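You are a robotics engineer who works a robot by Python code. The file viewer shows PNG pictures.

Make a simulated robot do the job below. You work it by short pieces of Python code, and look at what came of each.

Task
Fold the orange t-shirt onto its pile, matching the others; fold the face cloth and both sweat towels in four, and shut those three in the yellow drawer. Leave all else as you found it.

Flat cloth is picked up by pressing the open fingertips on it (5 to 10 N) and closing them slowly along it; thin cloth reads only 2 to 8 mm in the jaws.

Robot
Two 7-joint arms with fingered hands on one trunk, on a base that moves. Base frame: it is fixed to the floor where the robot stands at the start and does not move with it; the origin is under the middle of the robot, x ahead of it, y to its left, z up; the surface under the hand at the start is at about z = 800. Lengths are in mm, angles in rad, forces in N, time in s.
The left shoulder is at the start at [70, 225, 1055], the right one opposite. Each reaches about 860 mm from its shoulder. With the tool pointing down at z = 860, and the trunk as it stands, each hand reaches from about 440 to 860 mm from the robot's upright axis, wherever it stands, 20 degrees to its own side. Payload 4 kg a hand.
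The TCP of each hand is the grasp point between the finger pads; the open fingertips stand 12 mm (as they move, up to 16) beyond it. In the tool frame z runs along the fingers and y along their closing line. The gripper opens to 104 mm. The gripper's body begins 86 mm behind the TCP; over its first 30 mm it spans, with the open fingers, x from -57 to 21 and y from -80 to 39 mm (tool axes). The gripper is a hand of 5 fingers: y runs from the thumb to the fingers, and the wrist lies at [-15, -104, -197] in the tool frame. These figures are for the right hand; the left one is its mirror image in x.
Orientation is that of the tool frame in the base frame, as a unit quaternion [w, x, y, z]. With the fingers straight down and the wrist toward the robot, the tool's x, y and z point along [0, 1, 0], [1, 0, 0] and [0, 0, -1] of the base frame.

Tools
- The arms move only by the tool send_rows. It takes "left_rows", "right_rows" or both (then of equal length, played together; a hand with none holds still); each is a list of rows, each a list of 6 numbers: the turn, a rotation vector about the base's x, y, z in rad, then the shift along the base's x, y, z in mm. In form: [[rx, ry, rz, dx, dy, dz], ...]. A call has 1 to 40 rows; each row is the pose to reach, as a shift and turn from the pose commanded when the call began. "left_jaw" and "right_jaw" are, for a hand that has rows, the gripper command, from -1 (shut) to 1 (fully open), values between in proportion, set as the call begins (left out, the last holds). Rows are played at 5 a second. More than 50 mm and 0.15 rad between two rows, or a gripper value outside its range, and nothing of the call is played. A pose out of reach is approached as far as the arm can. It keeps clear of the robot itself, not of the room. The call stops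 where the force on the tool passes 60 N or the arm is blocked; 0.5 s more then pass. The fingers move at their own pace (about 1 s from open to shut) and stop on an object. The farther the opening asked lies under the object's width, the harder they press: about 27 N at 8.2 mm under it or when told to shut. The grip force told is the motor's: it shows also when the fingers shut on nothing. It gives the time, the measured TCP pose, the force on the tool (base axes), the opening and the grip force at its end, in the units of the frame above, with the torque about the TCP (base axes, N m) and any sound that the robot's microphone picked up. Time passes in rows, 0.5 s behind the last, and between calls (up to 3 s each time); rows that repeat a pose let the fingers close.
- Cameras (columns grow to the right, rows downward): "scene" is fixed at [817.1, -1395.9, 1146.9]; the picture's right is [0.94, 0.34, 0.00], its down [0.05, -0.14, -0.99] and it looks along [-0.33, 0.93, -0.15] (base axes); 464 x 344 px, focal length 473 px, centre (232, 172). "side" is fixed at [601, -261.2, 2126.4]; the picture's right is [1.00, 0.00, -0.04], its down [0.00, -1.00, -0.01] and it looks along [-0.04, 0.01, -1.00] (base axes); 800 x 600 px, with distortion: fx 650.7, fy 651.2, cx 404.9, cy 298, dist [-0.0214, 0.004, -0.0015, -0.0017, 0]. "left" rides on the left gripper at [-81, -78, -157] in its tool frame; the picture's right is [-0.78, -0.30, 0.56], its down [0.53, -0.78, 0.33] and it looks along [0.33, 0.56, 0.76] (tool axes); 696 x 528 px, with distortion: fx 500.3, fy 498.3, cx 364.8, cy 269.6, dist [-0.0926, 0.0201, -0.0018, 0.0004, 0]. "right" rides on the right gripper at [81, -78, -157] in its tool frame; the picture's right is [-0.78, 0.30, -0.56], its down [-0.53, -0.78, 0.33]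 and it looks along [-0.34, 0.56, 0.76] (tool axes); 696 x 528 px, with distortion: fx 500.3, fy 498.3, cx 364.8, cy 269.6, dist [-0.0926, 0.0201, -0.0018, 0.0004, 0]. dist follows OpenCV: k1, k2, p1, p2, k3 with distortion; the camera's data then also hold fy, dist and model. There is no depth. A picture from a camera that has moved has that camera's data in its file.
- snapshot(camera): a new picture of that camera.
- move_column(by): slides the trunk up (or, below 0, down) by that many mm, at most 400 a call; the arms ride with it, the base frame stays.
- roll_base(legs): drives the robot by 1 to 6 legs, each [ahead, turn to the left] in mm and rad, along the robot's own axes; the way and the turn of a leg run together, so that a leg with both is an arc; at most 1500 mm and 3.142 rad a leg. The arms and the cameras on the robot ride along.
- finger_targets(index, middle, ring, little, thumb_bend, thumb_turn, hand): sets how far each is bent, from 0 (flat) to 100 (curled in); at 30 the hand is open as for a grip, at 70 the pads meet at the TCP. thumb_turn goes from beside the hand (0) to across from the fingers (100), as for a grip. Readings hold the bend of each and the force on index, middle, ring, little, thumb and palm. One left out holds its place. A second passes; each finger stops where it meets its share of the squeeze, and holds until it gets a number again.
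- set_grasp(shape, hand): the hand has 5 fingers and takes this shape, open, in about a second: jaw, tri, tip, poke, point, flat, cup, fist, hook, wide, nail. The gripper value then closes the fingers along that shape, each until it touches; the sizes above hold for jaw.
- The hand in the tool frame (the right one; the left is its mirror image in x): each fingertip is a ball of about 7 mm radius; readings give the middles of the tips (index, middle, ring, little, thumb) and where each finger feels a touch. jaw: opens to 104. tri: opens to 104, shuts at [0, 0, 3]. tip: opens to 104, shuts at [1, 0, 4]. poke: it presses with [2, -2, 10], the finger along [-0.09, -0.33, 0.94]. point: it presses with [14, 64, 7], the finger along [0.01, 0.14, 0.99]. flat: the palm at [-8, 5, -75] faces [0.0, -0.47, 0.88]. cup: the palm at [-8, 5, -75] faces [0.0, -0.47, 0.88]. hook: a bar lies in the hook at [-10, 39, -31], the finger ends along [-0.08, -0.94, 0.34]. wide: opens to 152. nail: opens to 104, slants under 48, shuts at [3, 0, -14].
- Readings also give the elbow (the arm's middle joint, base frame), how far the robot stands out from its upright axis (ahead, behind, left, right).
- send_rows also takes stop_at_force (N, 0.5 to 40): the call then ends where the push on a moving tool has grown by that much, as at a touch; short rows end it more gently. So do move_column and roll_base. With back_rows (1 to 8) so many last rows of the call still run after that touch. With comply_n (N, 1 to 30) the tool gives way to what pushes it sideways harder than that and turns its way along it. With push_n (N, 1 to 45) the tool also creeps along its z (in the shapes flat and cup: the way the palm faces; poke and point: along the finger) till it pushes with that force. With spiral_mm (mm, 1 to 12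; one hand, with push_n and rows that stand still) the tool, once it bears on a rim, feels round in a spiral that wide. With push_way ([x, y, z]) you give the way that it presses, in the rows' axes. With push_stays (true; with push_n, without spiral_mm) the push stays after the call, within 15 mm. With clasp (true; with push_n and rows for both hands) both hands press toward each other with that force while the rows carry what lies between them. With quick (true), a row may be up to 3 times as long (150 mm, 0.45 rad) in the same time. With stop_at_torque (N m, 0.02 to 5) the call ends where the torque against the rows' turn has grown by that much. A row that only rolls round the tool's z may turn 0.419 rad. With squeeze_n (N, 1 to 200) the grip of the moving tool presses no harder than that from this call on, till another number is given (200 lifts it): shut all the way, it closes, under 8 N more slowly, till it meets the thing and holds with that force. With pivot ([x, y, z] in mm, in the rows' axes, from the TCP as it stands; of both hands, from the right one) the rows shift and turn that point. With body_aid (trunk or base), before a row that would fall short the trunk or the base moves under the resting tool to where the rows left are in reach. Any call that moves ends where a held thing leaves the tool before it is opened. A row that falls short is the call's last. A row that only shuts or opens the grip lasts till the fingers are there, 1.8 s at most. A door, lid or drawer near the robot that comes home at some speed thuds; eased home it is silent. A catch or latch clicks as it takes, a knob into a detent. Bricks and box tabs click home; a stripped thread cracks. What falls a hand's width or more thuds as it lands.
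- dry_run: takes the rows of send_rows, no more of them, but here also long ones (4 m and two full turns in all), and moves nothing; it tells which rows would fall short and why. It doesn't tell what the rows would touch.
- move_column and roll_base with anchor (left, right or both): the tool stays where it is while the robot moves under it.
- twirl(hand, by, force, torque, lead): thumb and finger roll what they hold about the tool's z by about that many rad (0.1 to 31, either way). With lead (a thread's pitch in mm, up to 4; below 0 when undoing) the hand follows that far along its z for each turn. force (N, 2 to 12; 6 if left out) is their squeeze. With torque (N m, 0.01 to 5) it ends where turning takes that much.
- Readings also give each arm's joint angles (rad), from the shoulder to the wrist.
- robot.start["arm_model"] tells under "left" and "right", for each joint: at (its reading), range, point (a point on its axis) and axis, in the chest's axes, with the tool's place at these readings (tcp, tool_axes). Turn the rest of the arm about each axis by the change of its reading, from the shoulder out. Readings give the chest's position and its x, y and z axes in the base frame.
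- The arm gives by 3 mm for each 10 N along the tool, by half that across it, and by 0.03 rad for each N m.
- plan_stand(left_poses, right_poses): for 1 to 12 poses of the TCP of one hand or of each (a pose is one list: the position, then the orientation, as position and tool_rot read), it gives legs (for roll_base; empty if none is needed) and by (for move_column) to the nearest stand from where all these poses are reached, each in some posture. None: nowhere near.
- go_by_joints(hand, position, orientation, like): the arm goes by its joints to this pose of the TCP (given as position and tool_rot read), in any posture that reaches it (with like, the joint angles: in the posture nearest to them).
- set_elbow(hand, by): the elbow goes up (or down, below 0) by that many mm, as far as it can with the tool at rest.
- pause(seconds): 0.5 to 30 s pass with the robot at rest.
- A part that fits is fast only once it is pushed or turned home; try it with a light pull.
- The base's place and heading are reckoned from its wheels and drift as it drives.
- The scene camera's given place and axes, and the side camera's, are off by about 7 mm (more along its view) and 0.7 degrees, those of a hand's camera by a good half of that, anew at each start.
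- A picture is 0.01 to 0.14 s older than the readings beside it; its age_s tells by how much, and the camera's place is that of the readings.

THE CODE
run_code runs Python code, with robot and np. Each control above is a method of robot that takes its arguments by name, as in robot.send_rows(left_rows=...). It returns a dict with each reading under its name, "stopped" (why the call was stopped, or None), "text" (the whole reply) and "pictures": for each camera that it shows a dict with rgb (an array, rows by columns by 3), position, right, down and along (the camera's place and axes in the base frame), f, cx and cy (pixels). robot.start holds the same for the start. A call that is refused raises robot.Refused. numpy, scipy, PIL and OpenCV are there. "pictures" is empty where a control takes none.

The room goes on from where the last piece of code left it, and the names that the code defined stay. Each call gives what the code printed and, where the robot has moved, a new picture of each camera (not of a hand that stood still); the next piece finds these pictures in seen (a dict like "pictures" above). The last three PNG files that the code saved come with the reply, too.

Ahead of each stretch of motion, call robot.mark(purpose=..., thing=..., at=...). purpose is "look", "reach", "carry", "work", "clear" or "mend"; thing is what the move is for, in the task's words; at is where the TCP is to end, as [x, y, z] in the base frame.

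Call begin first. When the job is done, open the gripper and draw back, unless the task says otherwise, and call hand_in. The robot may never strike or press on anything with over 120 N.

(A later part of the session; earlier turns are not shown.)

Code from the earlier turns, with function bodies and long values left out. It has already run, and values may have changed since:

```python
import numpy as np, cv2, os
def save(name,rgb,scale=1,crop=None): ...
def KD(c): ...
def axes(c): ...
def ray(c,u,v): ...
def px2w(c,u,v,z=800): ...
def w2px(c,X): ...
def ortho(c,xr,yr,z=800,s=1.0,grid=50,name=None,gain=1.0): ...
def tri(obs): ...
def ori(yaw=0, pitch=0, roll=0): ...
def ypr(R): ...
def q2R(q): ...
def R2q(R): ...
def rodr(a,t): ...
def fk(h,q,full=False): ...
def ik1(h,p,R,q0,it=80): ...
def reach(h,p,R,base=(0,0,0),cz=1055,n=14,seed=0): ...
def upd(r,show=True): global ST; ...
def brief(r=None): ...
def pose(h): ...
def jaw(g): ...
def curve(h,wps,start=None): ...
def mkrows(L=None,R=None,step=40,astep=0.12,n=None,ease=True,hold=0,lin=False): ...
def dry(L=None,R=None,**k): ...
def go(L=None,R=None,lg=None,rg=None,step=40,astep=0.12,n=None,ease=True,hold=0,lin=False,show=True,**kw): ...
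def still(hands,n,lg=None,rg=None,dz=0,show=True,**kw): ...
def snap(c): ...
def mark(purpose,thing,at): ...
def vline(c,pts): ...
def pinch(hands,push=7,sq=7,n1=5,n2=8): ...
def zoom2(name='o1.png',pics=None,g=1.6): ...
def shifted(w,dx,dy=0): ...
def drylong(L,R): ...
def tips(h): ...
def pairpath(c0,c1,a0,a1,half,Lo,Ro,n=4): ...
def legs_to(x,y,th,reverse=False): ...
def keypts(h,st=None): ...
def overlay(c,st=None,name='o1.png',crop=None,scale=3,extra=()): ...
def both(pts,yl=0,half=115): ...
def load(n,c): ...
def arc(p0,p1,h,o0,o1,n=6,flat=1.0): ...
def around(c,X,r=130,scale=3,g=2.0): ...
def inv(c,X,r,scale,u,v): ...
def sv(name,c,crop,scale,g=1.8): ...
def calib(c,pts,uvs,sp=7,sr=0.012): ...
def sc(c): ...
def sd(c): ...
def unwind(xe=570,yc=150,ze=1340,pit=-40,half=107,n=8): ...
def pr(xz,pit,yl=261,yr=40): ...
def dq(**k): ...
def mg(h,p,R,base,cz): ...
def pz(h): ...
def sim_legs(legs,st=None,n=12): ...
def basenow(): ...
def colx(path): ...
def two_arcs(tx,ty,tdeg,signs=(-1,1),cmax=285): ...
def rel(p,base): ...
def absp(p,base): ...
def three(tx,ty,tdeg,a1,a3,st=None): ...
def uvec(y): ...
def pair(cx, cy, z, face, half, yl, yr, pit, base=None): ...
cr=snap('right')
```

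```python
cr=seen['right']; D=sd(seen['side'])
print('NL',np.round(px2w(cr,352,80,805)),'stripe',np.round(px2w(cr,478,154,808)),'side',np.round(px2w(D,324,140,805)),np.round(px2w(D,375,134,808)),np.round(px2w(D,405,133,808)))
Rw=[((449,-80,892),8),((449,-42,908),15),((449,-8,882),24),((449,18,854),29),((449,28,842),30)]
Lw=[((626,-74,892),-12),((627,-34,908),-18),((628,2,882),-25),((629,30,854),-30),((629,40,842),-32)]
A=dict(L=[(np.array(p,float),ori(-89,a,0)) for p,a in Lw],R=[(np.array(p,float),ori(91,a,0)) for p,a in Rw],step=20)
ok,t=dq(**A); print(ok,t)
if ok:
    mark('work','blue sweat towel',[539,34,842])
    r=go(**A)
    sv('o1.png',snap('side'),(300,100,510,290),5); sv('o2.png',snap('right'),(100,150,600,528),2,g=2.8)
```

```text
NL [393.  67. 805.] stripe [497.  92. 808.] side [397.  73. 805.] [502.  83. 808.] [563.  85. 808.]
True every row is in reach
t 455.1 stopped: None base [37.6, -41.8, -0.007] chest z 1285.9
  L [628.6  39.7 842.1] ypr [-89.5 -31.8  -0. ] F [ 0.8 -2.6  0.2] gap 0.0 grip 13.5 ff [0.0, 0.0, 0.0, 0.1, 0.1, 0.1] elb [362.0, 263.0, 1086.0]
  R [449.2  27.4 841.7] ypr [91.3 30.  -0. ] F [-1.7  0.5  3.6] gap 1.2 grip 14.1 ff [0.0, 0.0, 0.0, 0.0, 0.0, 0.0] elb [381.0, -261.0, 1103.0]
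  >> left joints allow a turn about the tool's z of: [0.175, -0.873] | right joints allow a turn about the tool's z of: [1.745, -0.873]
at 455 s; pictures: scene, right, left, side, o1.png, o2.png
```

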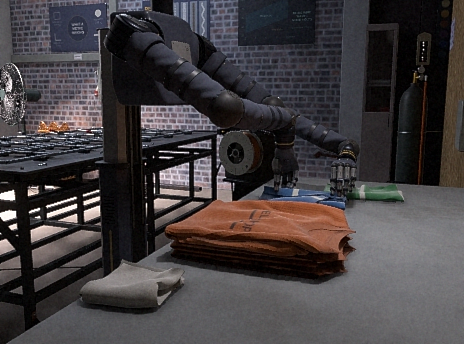

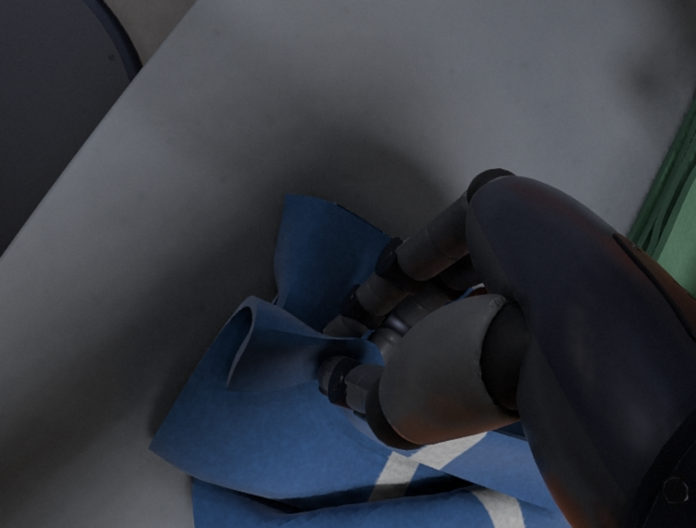

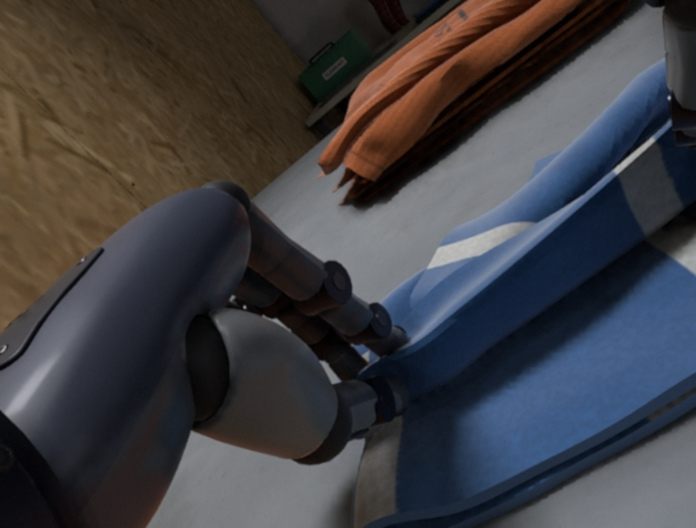

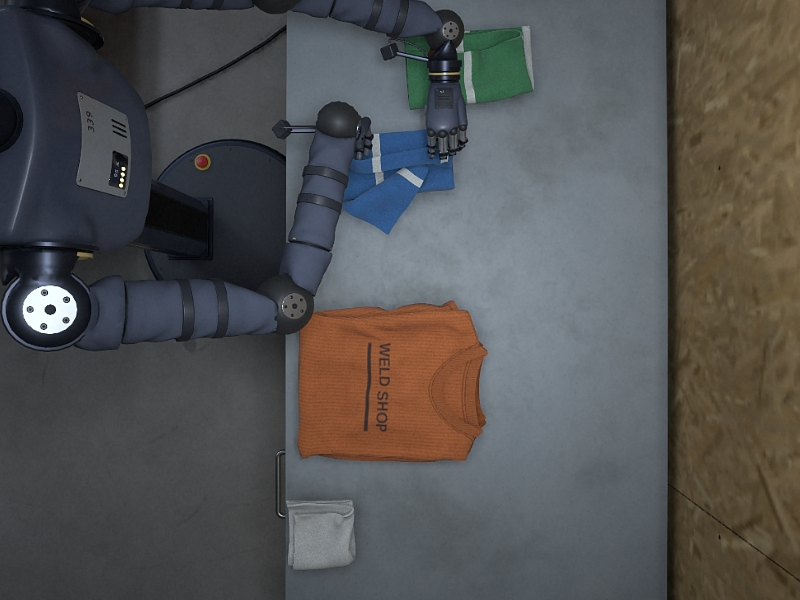

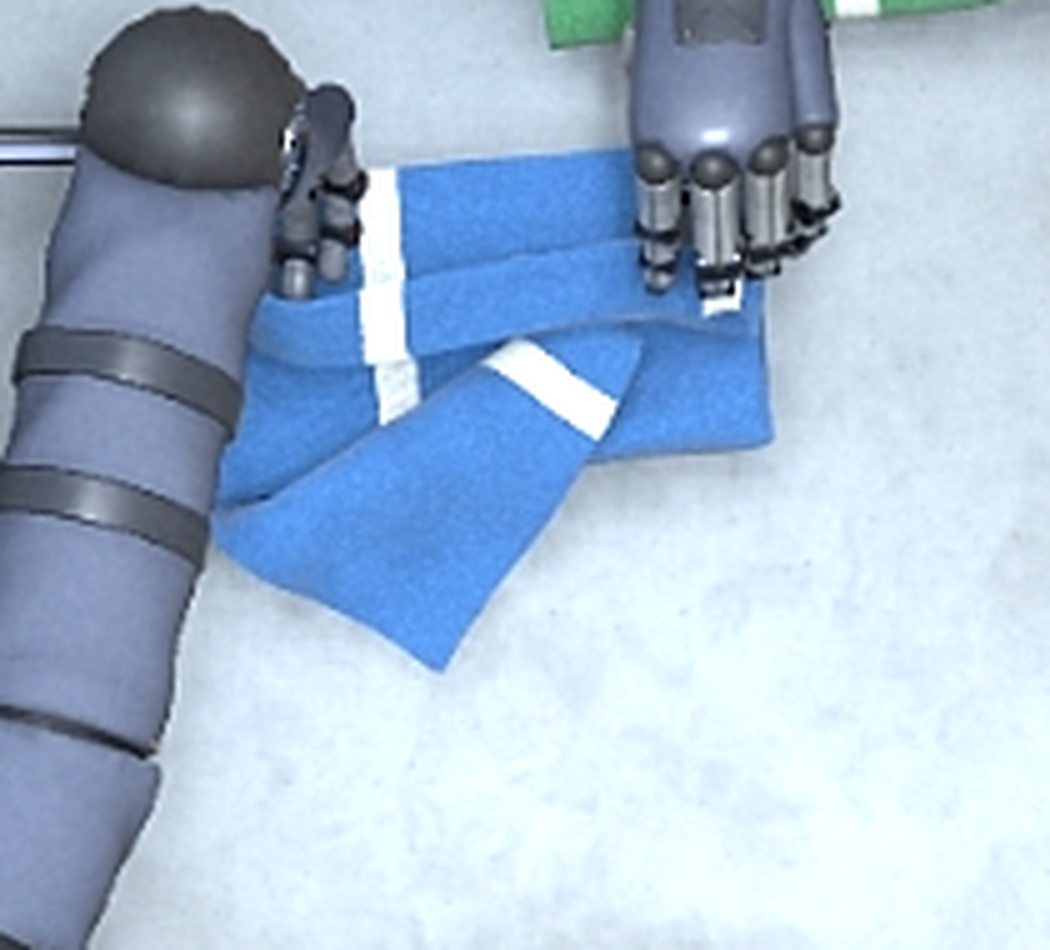

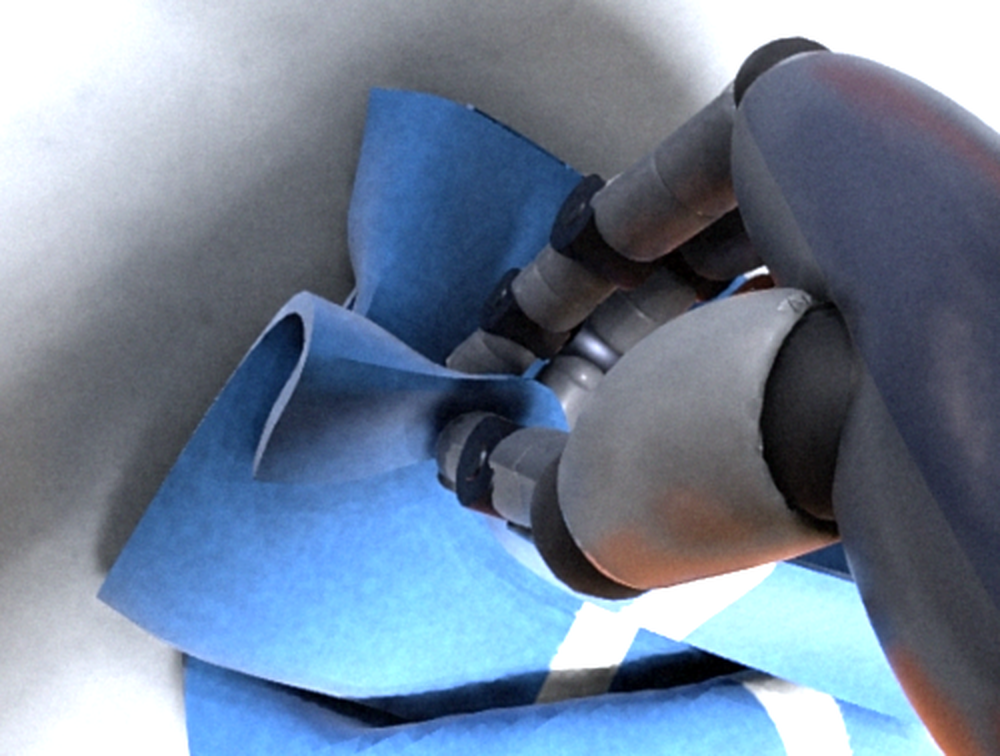

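```python
cr=seen['right']; print('apex',np.round(px2w(cr,150,447,812)),'NL',np.round(px2w(cr,286,195,805)))
r=go(L=[(np.array([629,46,846.]),ori(-89,-28,0))],R=[(np.array([449,35,846.]),ori(91,26,0))],step=6)
mark('clear','blue sweat towel',[539,100,860])
r=go(L=[(np.array([629,52,850.]),ori(-89,-22,0)),(np.array([629,80,850.]),ori(-89,-14,0)),(np.array([629,108,862.]),ori(-89,-10,0))],
     R=[(np.array([449,41,849.]),ori(91,20,0)),(np.array([449,70,846.]),ori(91,12,0)),(np.array([449,100,856.]),ori(91,8,0))],lg=64,rg=64,step=8)
sv('o1.png',snap('side'),(300,100,510,290),5)
```

```text
apex [405. -50. 812.] NL [393.  67. 805.]
t 456.3 stopped: None base [37.6, -41.8, -0.007] chest z 1285.8
  L [629.1  46.3 846.1] ypr [-88.6 -28.2   0.2] F [ 0.  -3.1 -0.7] gap 0.0 grip 13.5 ff [0.1, 0.0, 0.0, 0.0, 0.0, 0.0] elb [355.0, 282.0, 1086.0]
  R [448.8  35.1 846.2] ypr [90.9 26.2 -0.3] F [-1.5  0.4  2. ] gap 1.2 grip 14.2 ff [0.0, 0.0, 0.0, 0.0, 0.0, 0.1] elb [379.0, -269.0, 1100.0]
  >> left joints allow a turn about the tool's z of: [0.175, -0.873] | right joints allow a turn about the tool's z of: [1.745, -1.047]
t 458.9 stopped: None base [37.6, -41.8, -0.007] chest z 1287.1
  L [629.3 108.4 862.1] ypr [-89.1 -10.1  -0.2] F [ 1.7 -1.6  1.1] gap 63.8 grip 0.1 ff [0.0, 0.0, 0.0, 0.1, 0.0, 0.0] elb [356.0, 331.0, 1122.1]
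  R [449.3 100.6 855.9] ypr [91.4  8.1  0.3] F [-2.8  1.4  2.7] gap 65.8 grip 0.1 ff [0.0, 0.0, 0.1, 0.0, 0.0, 0.1] elb [364.0, -268.0, 1082.0]
  >> left joints allow a turn about the tool's z of: [0.524, -0.698] | right joints allow a turn about the tool's z of: [1.571, -1.047]
at 459 s; pictures: scene, right, left, side, o1.png
```

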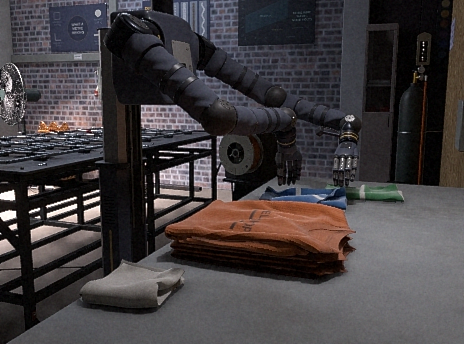

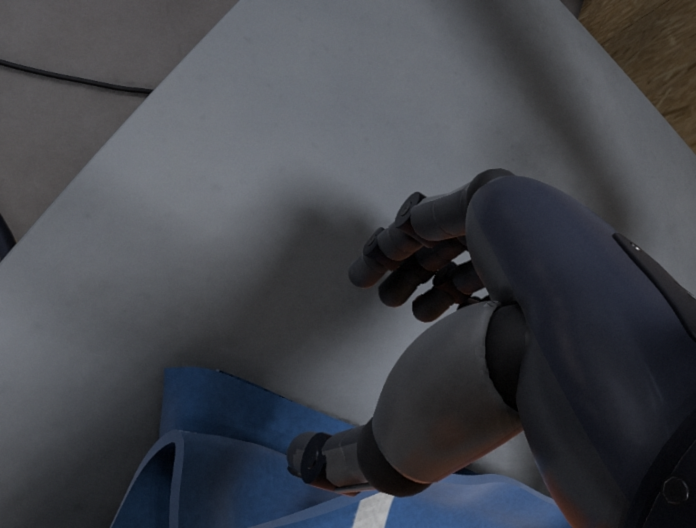

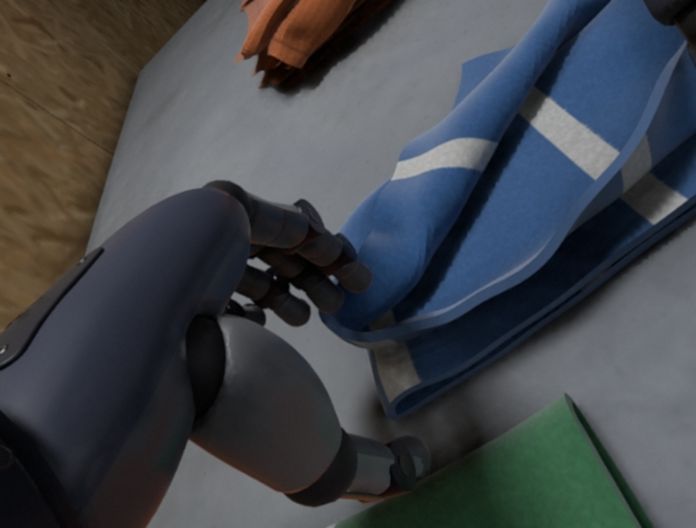

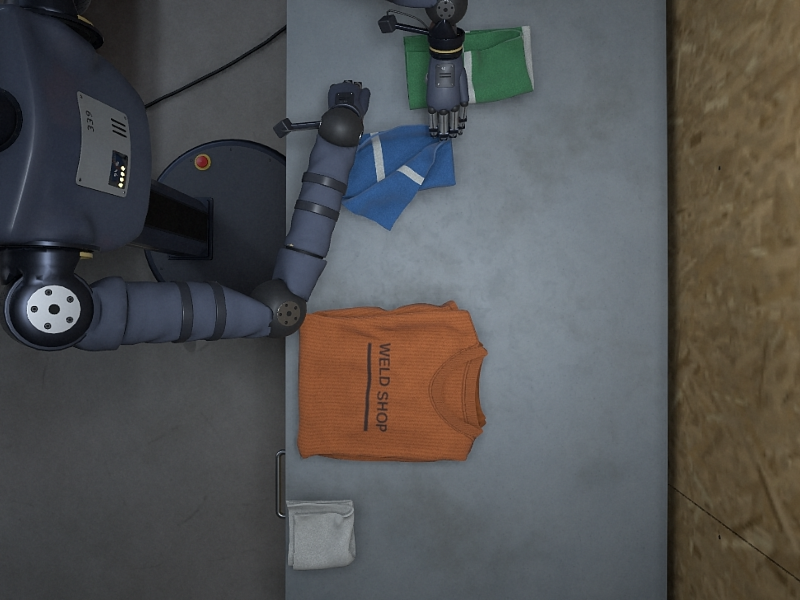

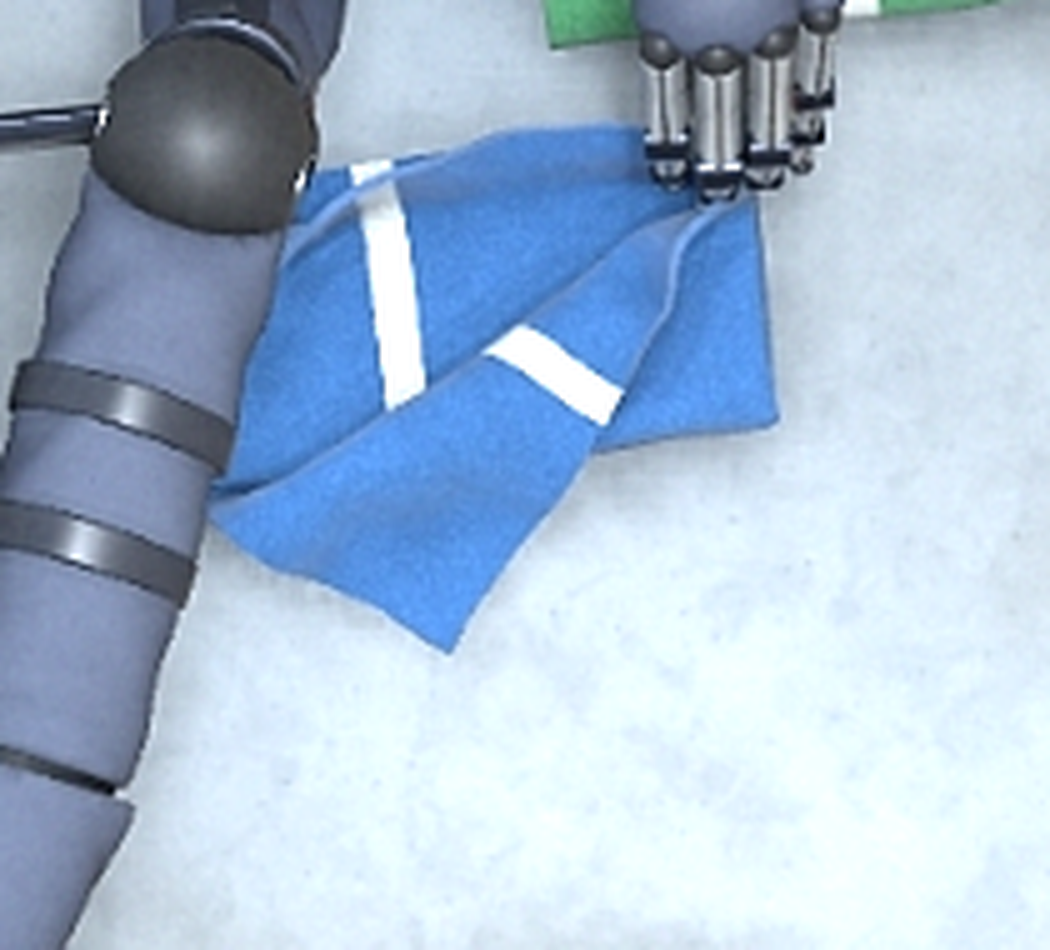

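```python
A=dict(R=[(np.array([440,70,880.]),ori(91,4,0)),(np.array([420,5,872.]),ori(91,-4,0))],step=25)
ok,t=dq(**A); print(ok,t)
mark('mend','blue sweat towel',[415,90,828])
cr0=seen['right']
if ok: r=go(rg=8,**A)
cr=snap('right'); sv('o1.png',cr,(150,100,600,528),2.2,g=2.6)
```

```text
True every row is in reach
t 460.8 stopped: None base [37.6, -41.8, -0.007] chest z 1287.1
  L [629.1 107.9 861.8] ypr [-89.1 -10.1  -0.2] F [ 1.4 -1.   2.4] gap 63.8 grip 0.0 ff [0.0, 0.1, 0.0, 0.0, 0.0, 0.1] elb [356.0, 331.0, 1122.1]
  R [419.2   4.3 872. ] ypr [90.7 -4.2 -0. ] F [-3.1  2.4  3.7] gap 9.0 grip 0.0 ff [0.0, 0.1, 0.0, 0.1, 0.0, 0.1] elb [316.0, -401.0, 1071.0]
  >> right joints allow a turn about the tool's z of: [2.094, -2.967]
at 461 s; pictures: scene, right, side, o1.png
```

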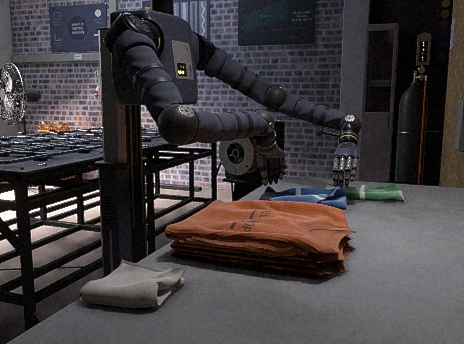

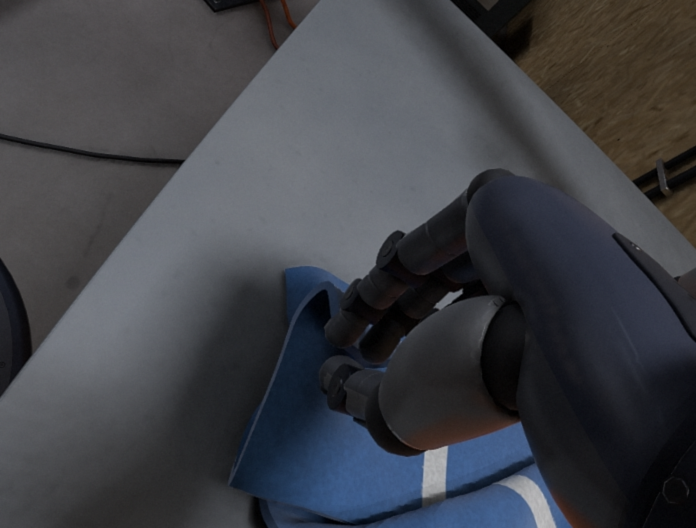

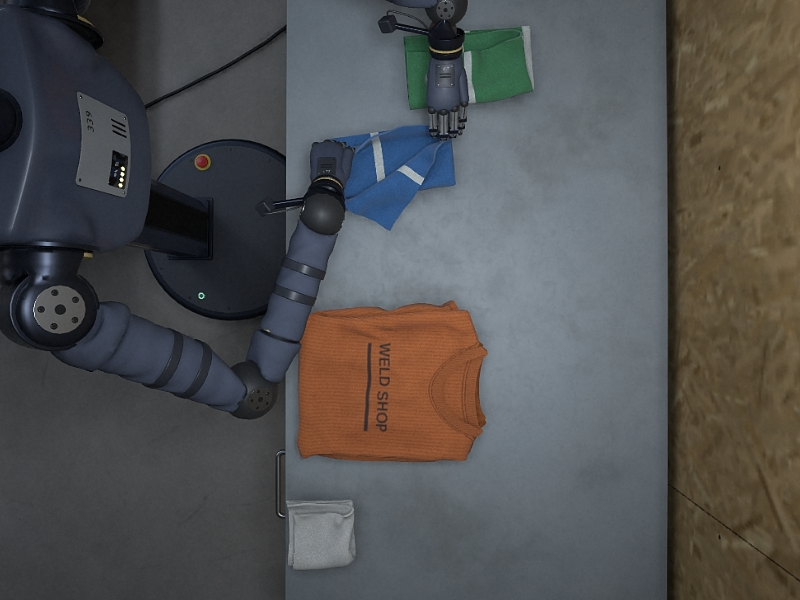

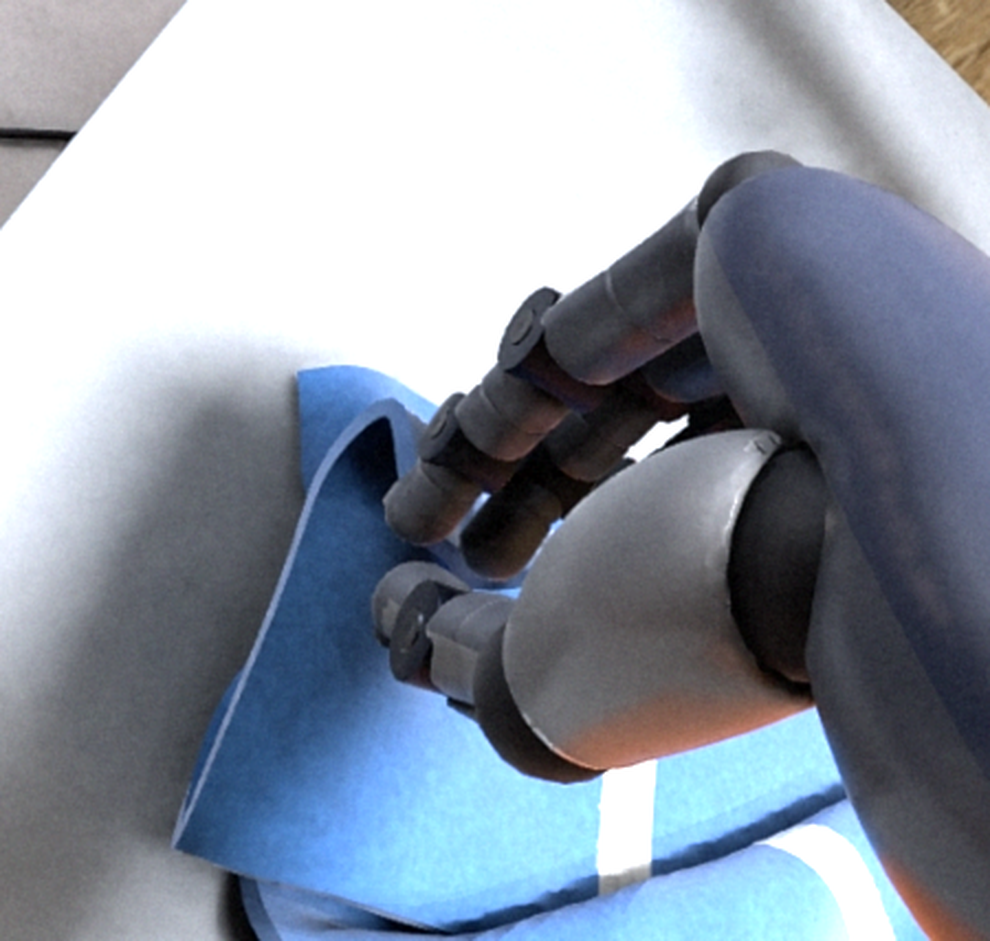

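```python
print('loop',tri([(cr0,180,432),(cr,327,284)]))
print('NL',tri([(cr0,166,368),(cr,286,269)]))
sv('o1.png',seen['scene'],(250,165,370,215),9)
S=sc(seen['scene'])
for z in (810,820,830,840): print(z,np.round(w2px(S,np.array([410,20,z*1.0])),1))
```

```text
loop (array([404.4,  49. , 841.4]), [array([0.4, 0.4]), array([-0.3, -0.2])])
NL (array([393.1,  69.9, 803.8]), [array([-0.1, -0. ]), array([0., 0.])])
810 [[265.6 198. ]]
820 [[265.6 194.9]]
830 [[265.7 191.9]]
840 [[265.7 188.8]]
at 461 s; pictures: o1.png
```

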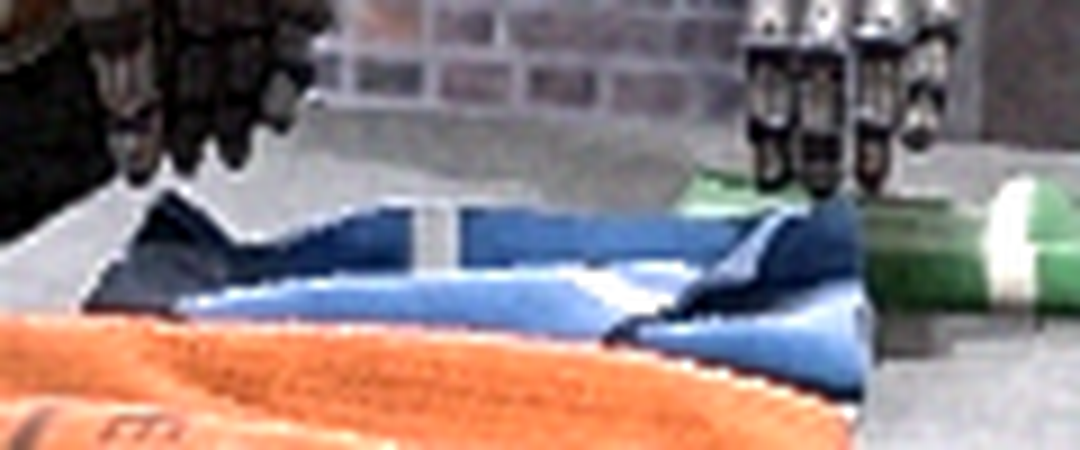

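```python
A=dict(R=[(np.array([421,-14,850.]),ori(91,-6,0)),(np.array([421,-10,833.]),ori(91,-8,0)),(np.array([420,25,835.]),ori(91,-8,0)),(np.array([417,60,839.]),ori(91,-6,0)),(np.array([415,100,841.]),ori(91,-2,0)),(np.array([420,104,868.]),ori(91,0,0))],step=14)
ok,t=dq(**A); print(ok,t)
if ok: r=go(**A)
D=sd(snap('side')); print('loose corner',np.round(px2w(D,390,230,804)))
B=dict(R=[(np.array([455,40,885.]),ori(95,-2,0)),(np.array([515,-60,878.]),ori(104,-2,0)),(np.array([528,-78,855.]),ori(108,-2,0))],step=35)
ok,t=dq(**B); print(ok,t)
sv('o2.png',snap('right'),(100,200,600,528),2,g=2.6)
if ok:
    mark('mend','blue sweat towel',[528,-80,815])
    r=go(rg=42,**B)
    sv('o1.png',snap('side'),(300,100,510,290),5)
```

```text
True every row is in reach
t 464.6 stopped: None base [37.6, -41.8, -0.007] chest z 1287.4
  L [629.2 108.1 861.8] ypr [-89.1 -10.1  -0.2] F [ 1.8 -0.9  1.4] gap 63.8 grip 0.0 ff [0.0, 0.0, 0.1, 0.0, 0.0, 0.0] elb [356.0, 331.0, 1122.1]
  R [420.6 104.6 868.2] ypr [90.8 -0.5 -0.2] F [-3.8  1.4  2.7] gap 9.2 grip 0.0 ff [0.0, 0.1, 0.1, 0.0, 0.0, 0.0] elb [345.0, -298.0, 1062.0]
  >> right joints allow a turn about the tool's z of: [1.396, -1.396]
loose corner [ 533. -112.  804.]
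True every row is in reach
t 466.8 stopped: None base [37.6, -41.8, -0.007] chest z 1287.4
  L [629.3 108.1 861.7] ypr [-89.1 -10.1  -0.2] F [ 2.2 -0.5  0.5] gap 63.8 grip 0.0 ff [0.0, 0.0, 0.1, 0.0, 0.1, 0.0] elb [356.0, 331.0, 1122.1]
  R [528.  -78.9 854.7] ypr [108.1  -1.8  -0.1] F [-4.4  2.8  4.5] gap 42.5 grip 0.2 ff [0.0, 0.1, 0.1, 0.0, 0.1, 0.1] elb [347.0, -384.0, 1095.0]
  >> right joints allow a turn about the tool's z of: [2.967, -1.92]
at 467 s; pictures: scene, right, side, o2.png, o1.png
```

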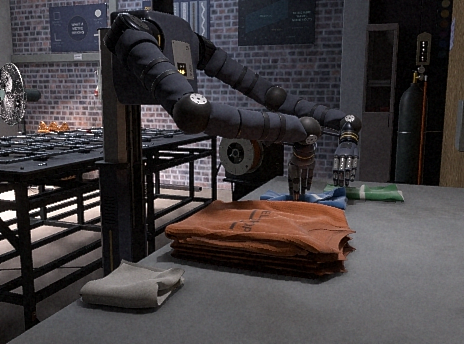

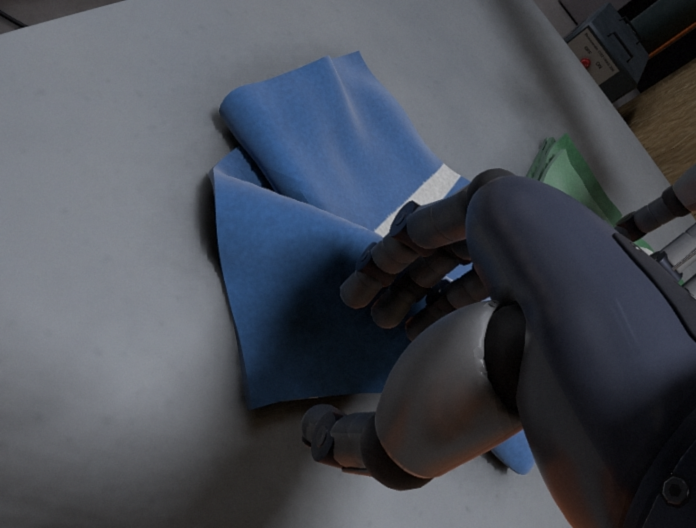

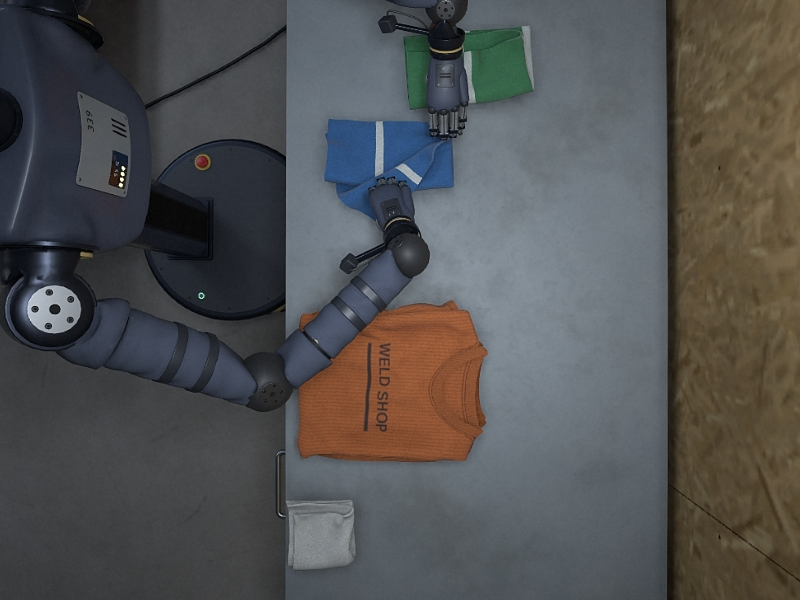

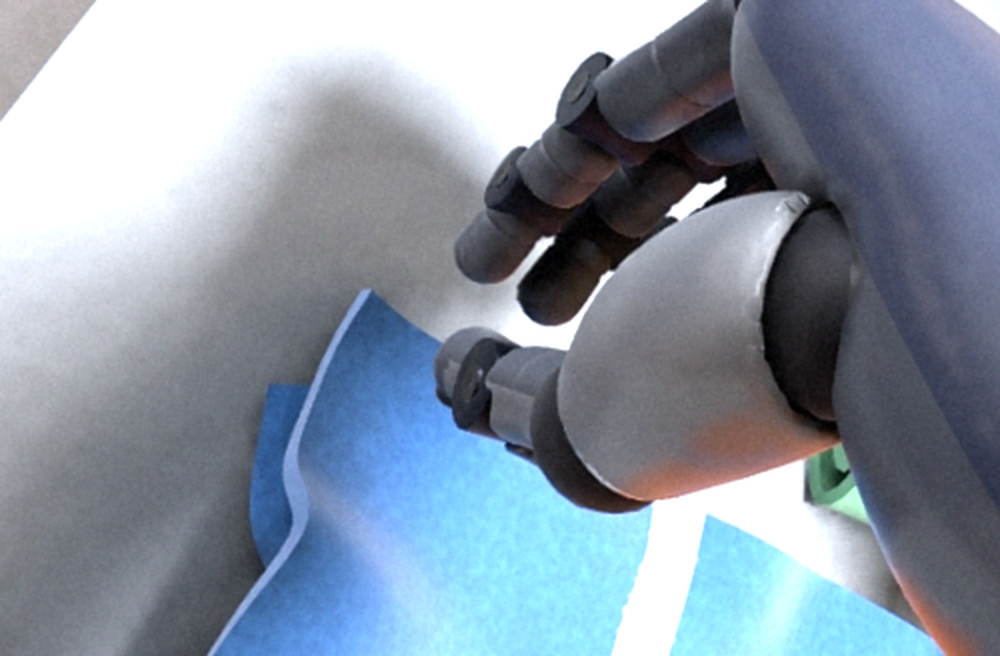

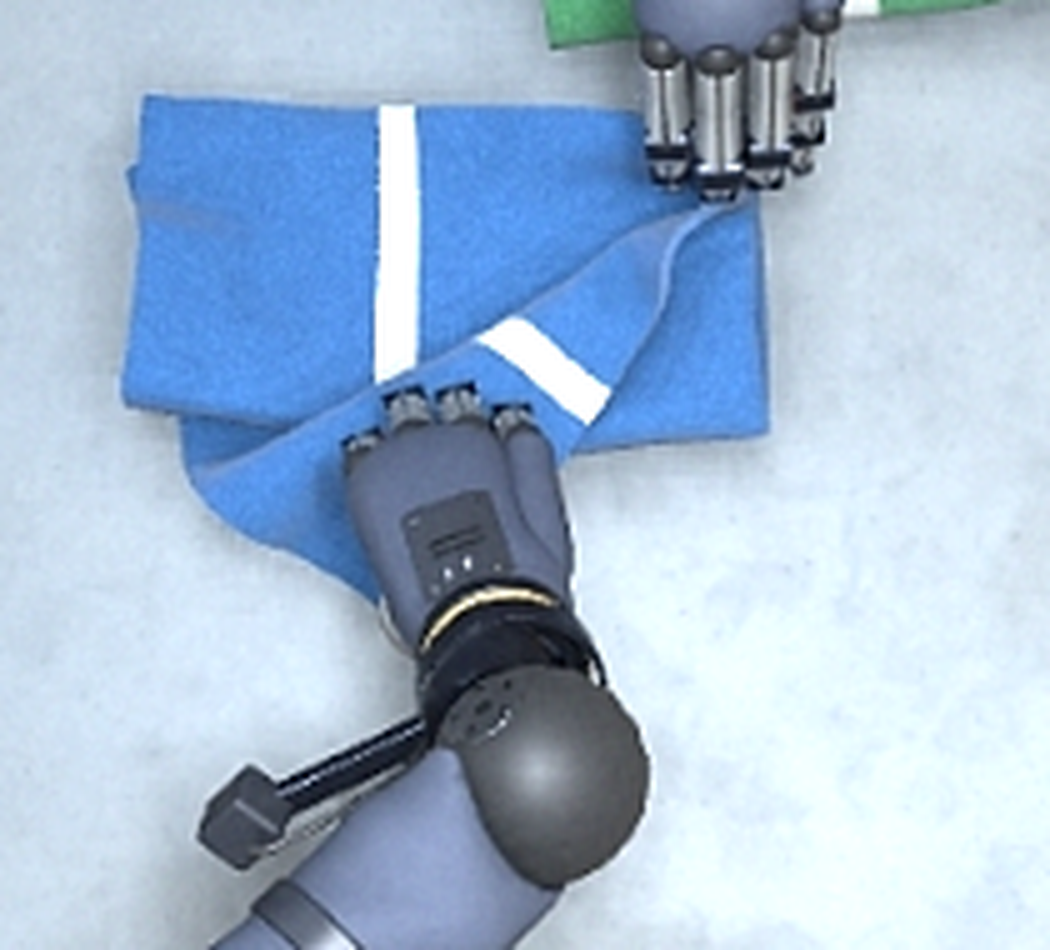

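```python
cr=seen['right']
tipc=px2w(cr,250,409,803); e1=px2w(cr,228,300,806); e2=px2w(cr,380,393,805); print(np.round(tipc),np.round(e1),np.round(e2))
a1=(e1-tipc)[:2]; a2=(e2-tipc)[:2]; dg=a1/np.linalg.norm(a1)+a2/np.linalg.norm(a2); yw=np.degrees(np.arctan2(dg[1],dg[0])); print(yw)
P=tipc+uvec(yw)*32-np.array([np.sin(np.radians(yw)),-np.cos(np.radians(yw)),0])*2; P[2]=821; print(P)
r=go(R=[(P+[0,0,14],ori(yw,-2,0)),(P,ori(yw,-2,0))],rg=38,step=12)
r=pinch(['right'],push=10,sq=7); pz('right')
sv('o2.png',snap('right'),(150,250,520,528),3,g=2.8)
p=pose('right')[0]
r=go(R=[(p+[-6,10,38],ori(yw-3,2,0))],step=10,squeeze_n=14); pz('right')
sv('o1.png',snap('right'),(150,250,520,528),3,g=2.8)
```

```text
[ 517. -103.  803.] [476. -77. 806.] [561. -50. 805.]
98.6991435558531
[510.2 -71.8 821. ]
t 468.3 stopped: None base [37.6, -41.8, -0.007] chest z 1287.4
  L [628.9 108.  862.1] ypr [-89.1 -10.1  -0.2] F [ 2.7 -1.3  0.3] gap 63.8 grip 0.1 ff [0.0, 0.1, 0.1, 0.0, 0.0, 0.0] elb [356.0, 331.0, 1122.1]
  R [509.9 -70.6 822.9] ypr [98.8 -2.  -0. ] F [-5.3  0.   7.3] gap 36.5 grip 0.0 ff [0.1, 0.1, 0.0, 0.0, 0.1, 0.0] elb [328.0, -395.0, 1080.0]
  >> right joints allow a turn about the tool's z of: [2.618, -2.269]
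t 472.1 stopped: None base [37.6, -41.8, -0.007] chest z 1287.3
  L [628.6 108.  862.2] ypr [-89.1 -10.1  -0.2] F [ 3.  -1.8  1.1] gap 63.8 grip 0.1 ff [0.0, 0.0, 0.1, 0.0, 0.0, 0.0] elb [356.0, 331.0, 1122.1]
  R [509.8 -70.2 815.4] ypr [98.8 -1.8 -0.1] F [-5.   1.1 10.6] gap 0.0 grip 6.8 ff [0.0, 0.0, 0.0, 0.0, 0.1, 0.1] elb [328.0, -392.0, 1077.0]
  >> right joints allow a turn about the tool's z of: [2.618, -2.094]
   tips z [811.7 811.1 814.6 828.4 811.6] y [-67. -66. -66. -62. -74.] TCP [509.8 -70.2 815.4]
t 473.8 stopped: None base [37.6, -41.8, -0.007] chest z 1287.3
  L [629.3 108.1 861.8] ypr [-89.1 -10.1  -0.2] F [ 2.5 -2.5  1.9] gap 63.8 grip 0.1 ff [0.1, 0.0, 0.0, 0.0, 0.1, 0.0] elb [356.0, 331.0, 1122.1]
  R [504.2 -60.5 849.6] ypr [95.8  1.8  0.1] F [-4.4  1.7  2.1] gap 0.0 grip 13.8 ff [0.0, 0.1, 0.0, 0.0, 0.1, 0.0] elb [336.0, -397.0, 1090.0]
  >> right joints allow a turn about the tool's z of: [2.618, -2.443]
   tips z [844.9 844.7 849.4 862.7 845.9] y [-56. -57. -54. -50. -62.] TCP [504.2 -60.5 849.6]
at 474 s; pictures: scene, right, side, o2.png, o1.png
```

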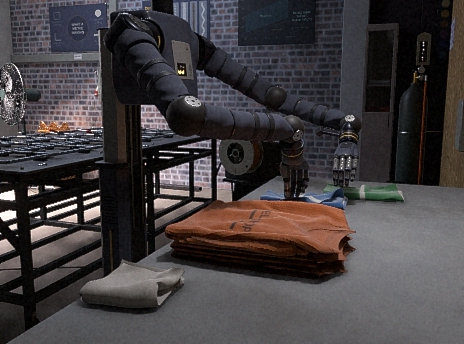

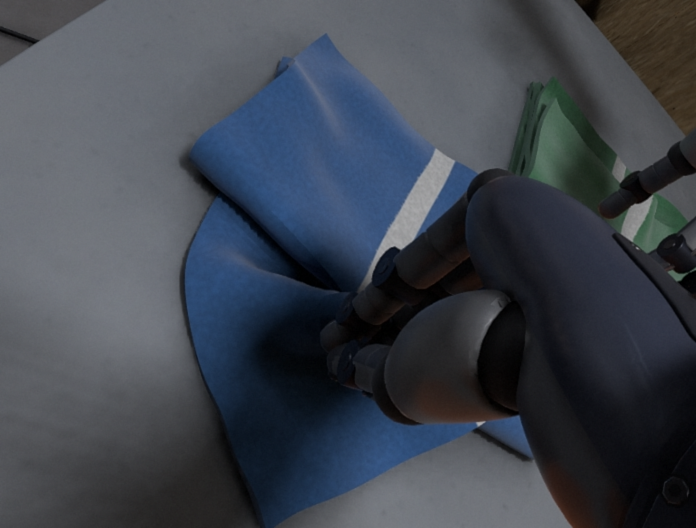

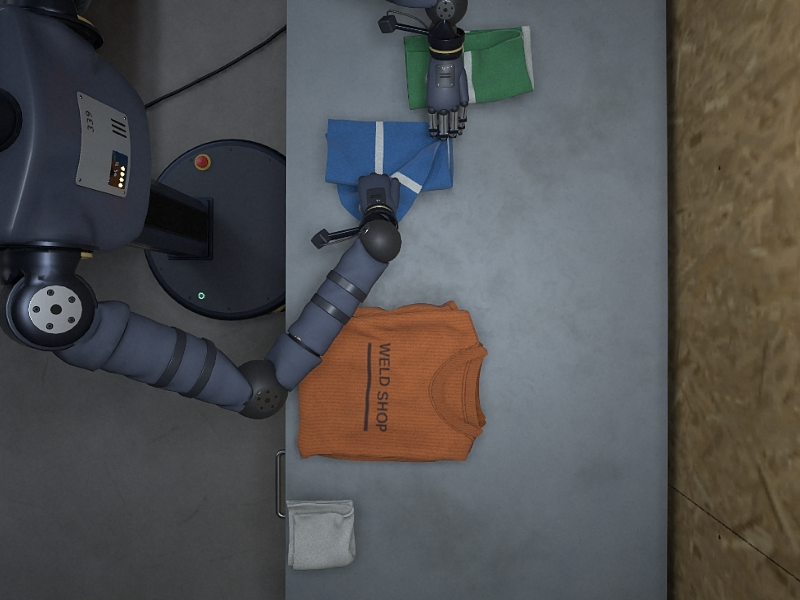

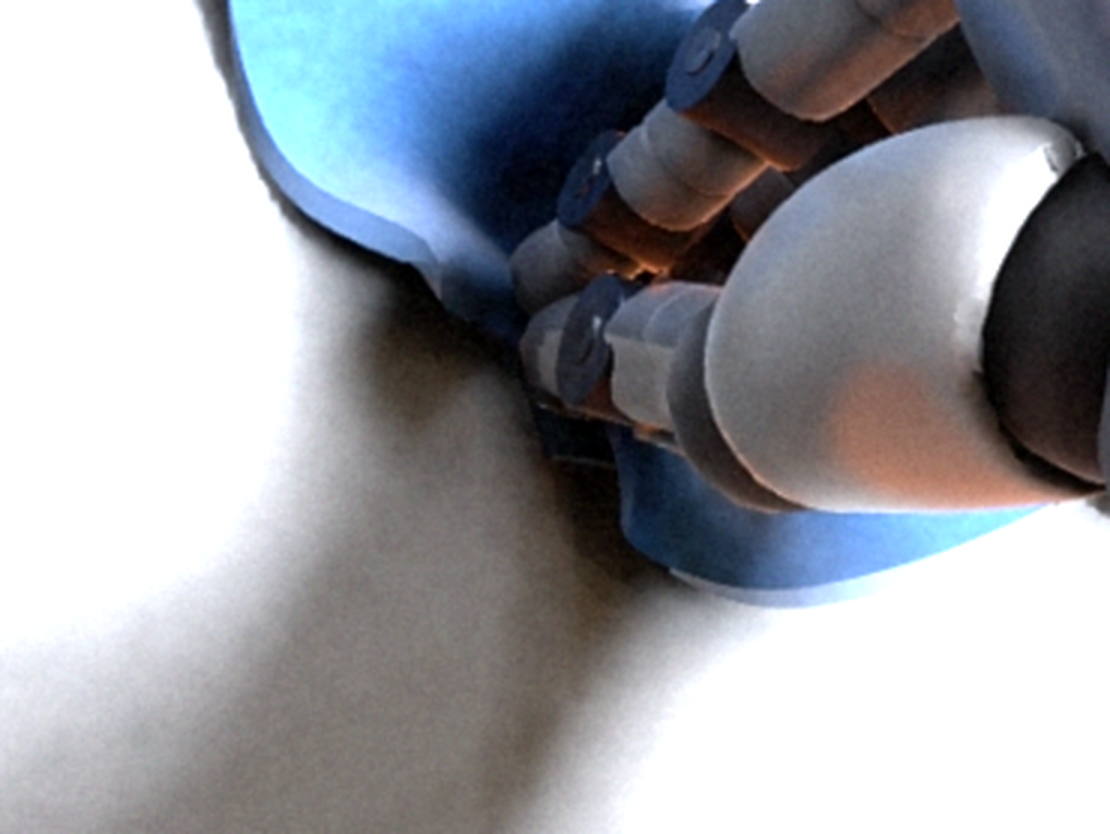

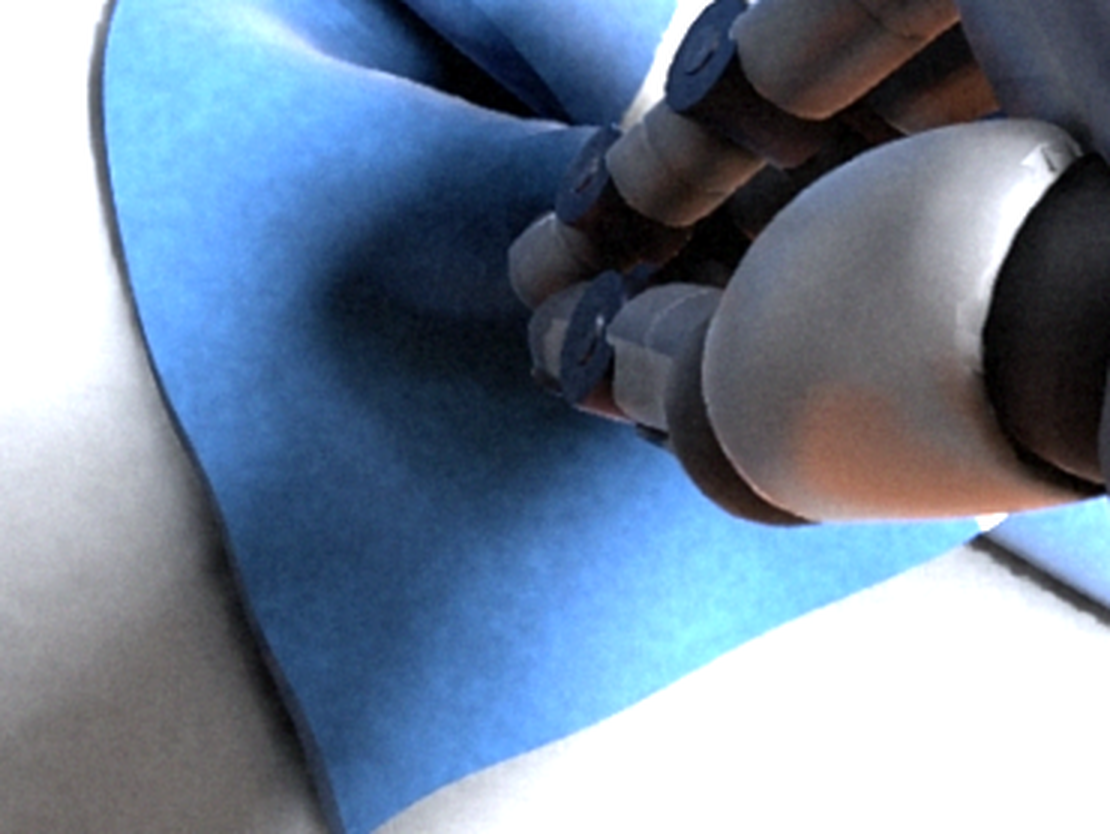

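```python
cr=seen['right']
tipc=px2w(cr,266,530,803); e1=px2w(cr,205,380,804); e2=px2w(cr,400,464,804); print(np.round(tipc),np.round(e1),np.round(e2),'ridge',np.round(px2w(cr,300,283,818)))
a1=(e1-tipc)[:2]; a2=(e2-tipc)[:2]; dg=a1/np.linalg.norm(a1)+a2/np.linalg.norm(a2); yw=np.degrees(np.arctan2(dg[1],dg[0])); print(yw)
P=tipc+uvec(yw)*43; P[2]=820; print(P)
r=go(R=[(P+[0,0,22],ori(yw,-3,0)),(P,ori(yw,-3,0))],rg=50,step=12)
r=pinch(['right'],push=12,sq=9); pz('right')
sv('o2.png',snap('right'),(150,250,520,528),3,g=2.8)
```

```text
[ 519. -124.  803.] [465. -87. 804.] [566. -70. 804.] ridge [474. -31. 818.]
97.32337480665146
[513.4 -81.3 820. ]
t 477.7 stopped: None base [37.6, -41.8, -0.007] chest z 1287.3
  L [629.1 108.  861.9] ypr [-89.1 -10.1  -0.2] F [ 3.3 -1.2  2.3] gap 63.8 grip 0.0 ff [0.1, 0.0, 0.0, 0.0, 0.0, 0.0] elb [356.0, 331.0, 1122.1]
  R [513.5 -81.9 820.6] ypr [97.1 -2.9  0.2] F [-2.9  1.4  5.7] gap 47.5 grip 0.1 ff [0.0, 0.0, 0.0, 0.0, 0.0, 0.0] elb [322.0, -402.0, 1077.0]
  >> right joints allow a turn about the tool's z of: [2.793, -2.269]
t 481.2 stopped: None base [37.6, -41.8, -0.007] chest z 1287.4
  L [628.4 107.8 862.5] ypr [-89.1 -10.1  -0.1] F [ 1.8 -1.9  1.7] gap 63.8 grip 0.1 ff [0.1, 0.0, 0.0, 0.0, 0.0, 0.0] elb [356.0, 331.0, 1122.1]
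  R [513.6 -81.5 815.8] ypr [97.1 -2.8 -0.1] F [-3.9  0.3 12.2] gap 0.0 grip 7.1 ff [0.0, 0.1, 0.0, 0.0, 0.0, 0.0] elb [321.0, -399.0, 1075.0]
  >> right joints allow a turn about the tool's z of: [2.618, -2.094]
   tips z [811.9 811.6 815.8 828.6 811.5] y [-80. -79. -78. -73. -99.] TCP [513.6 -81.5 815.8]
at 481 s; pictures: scene, right, side, o2.png
```

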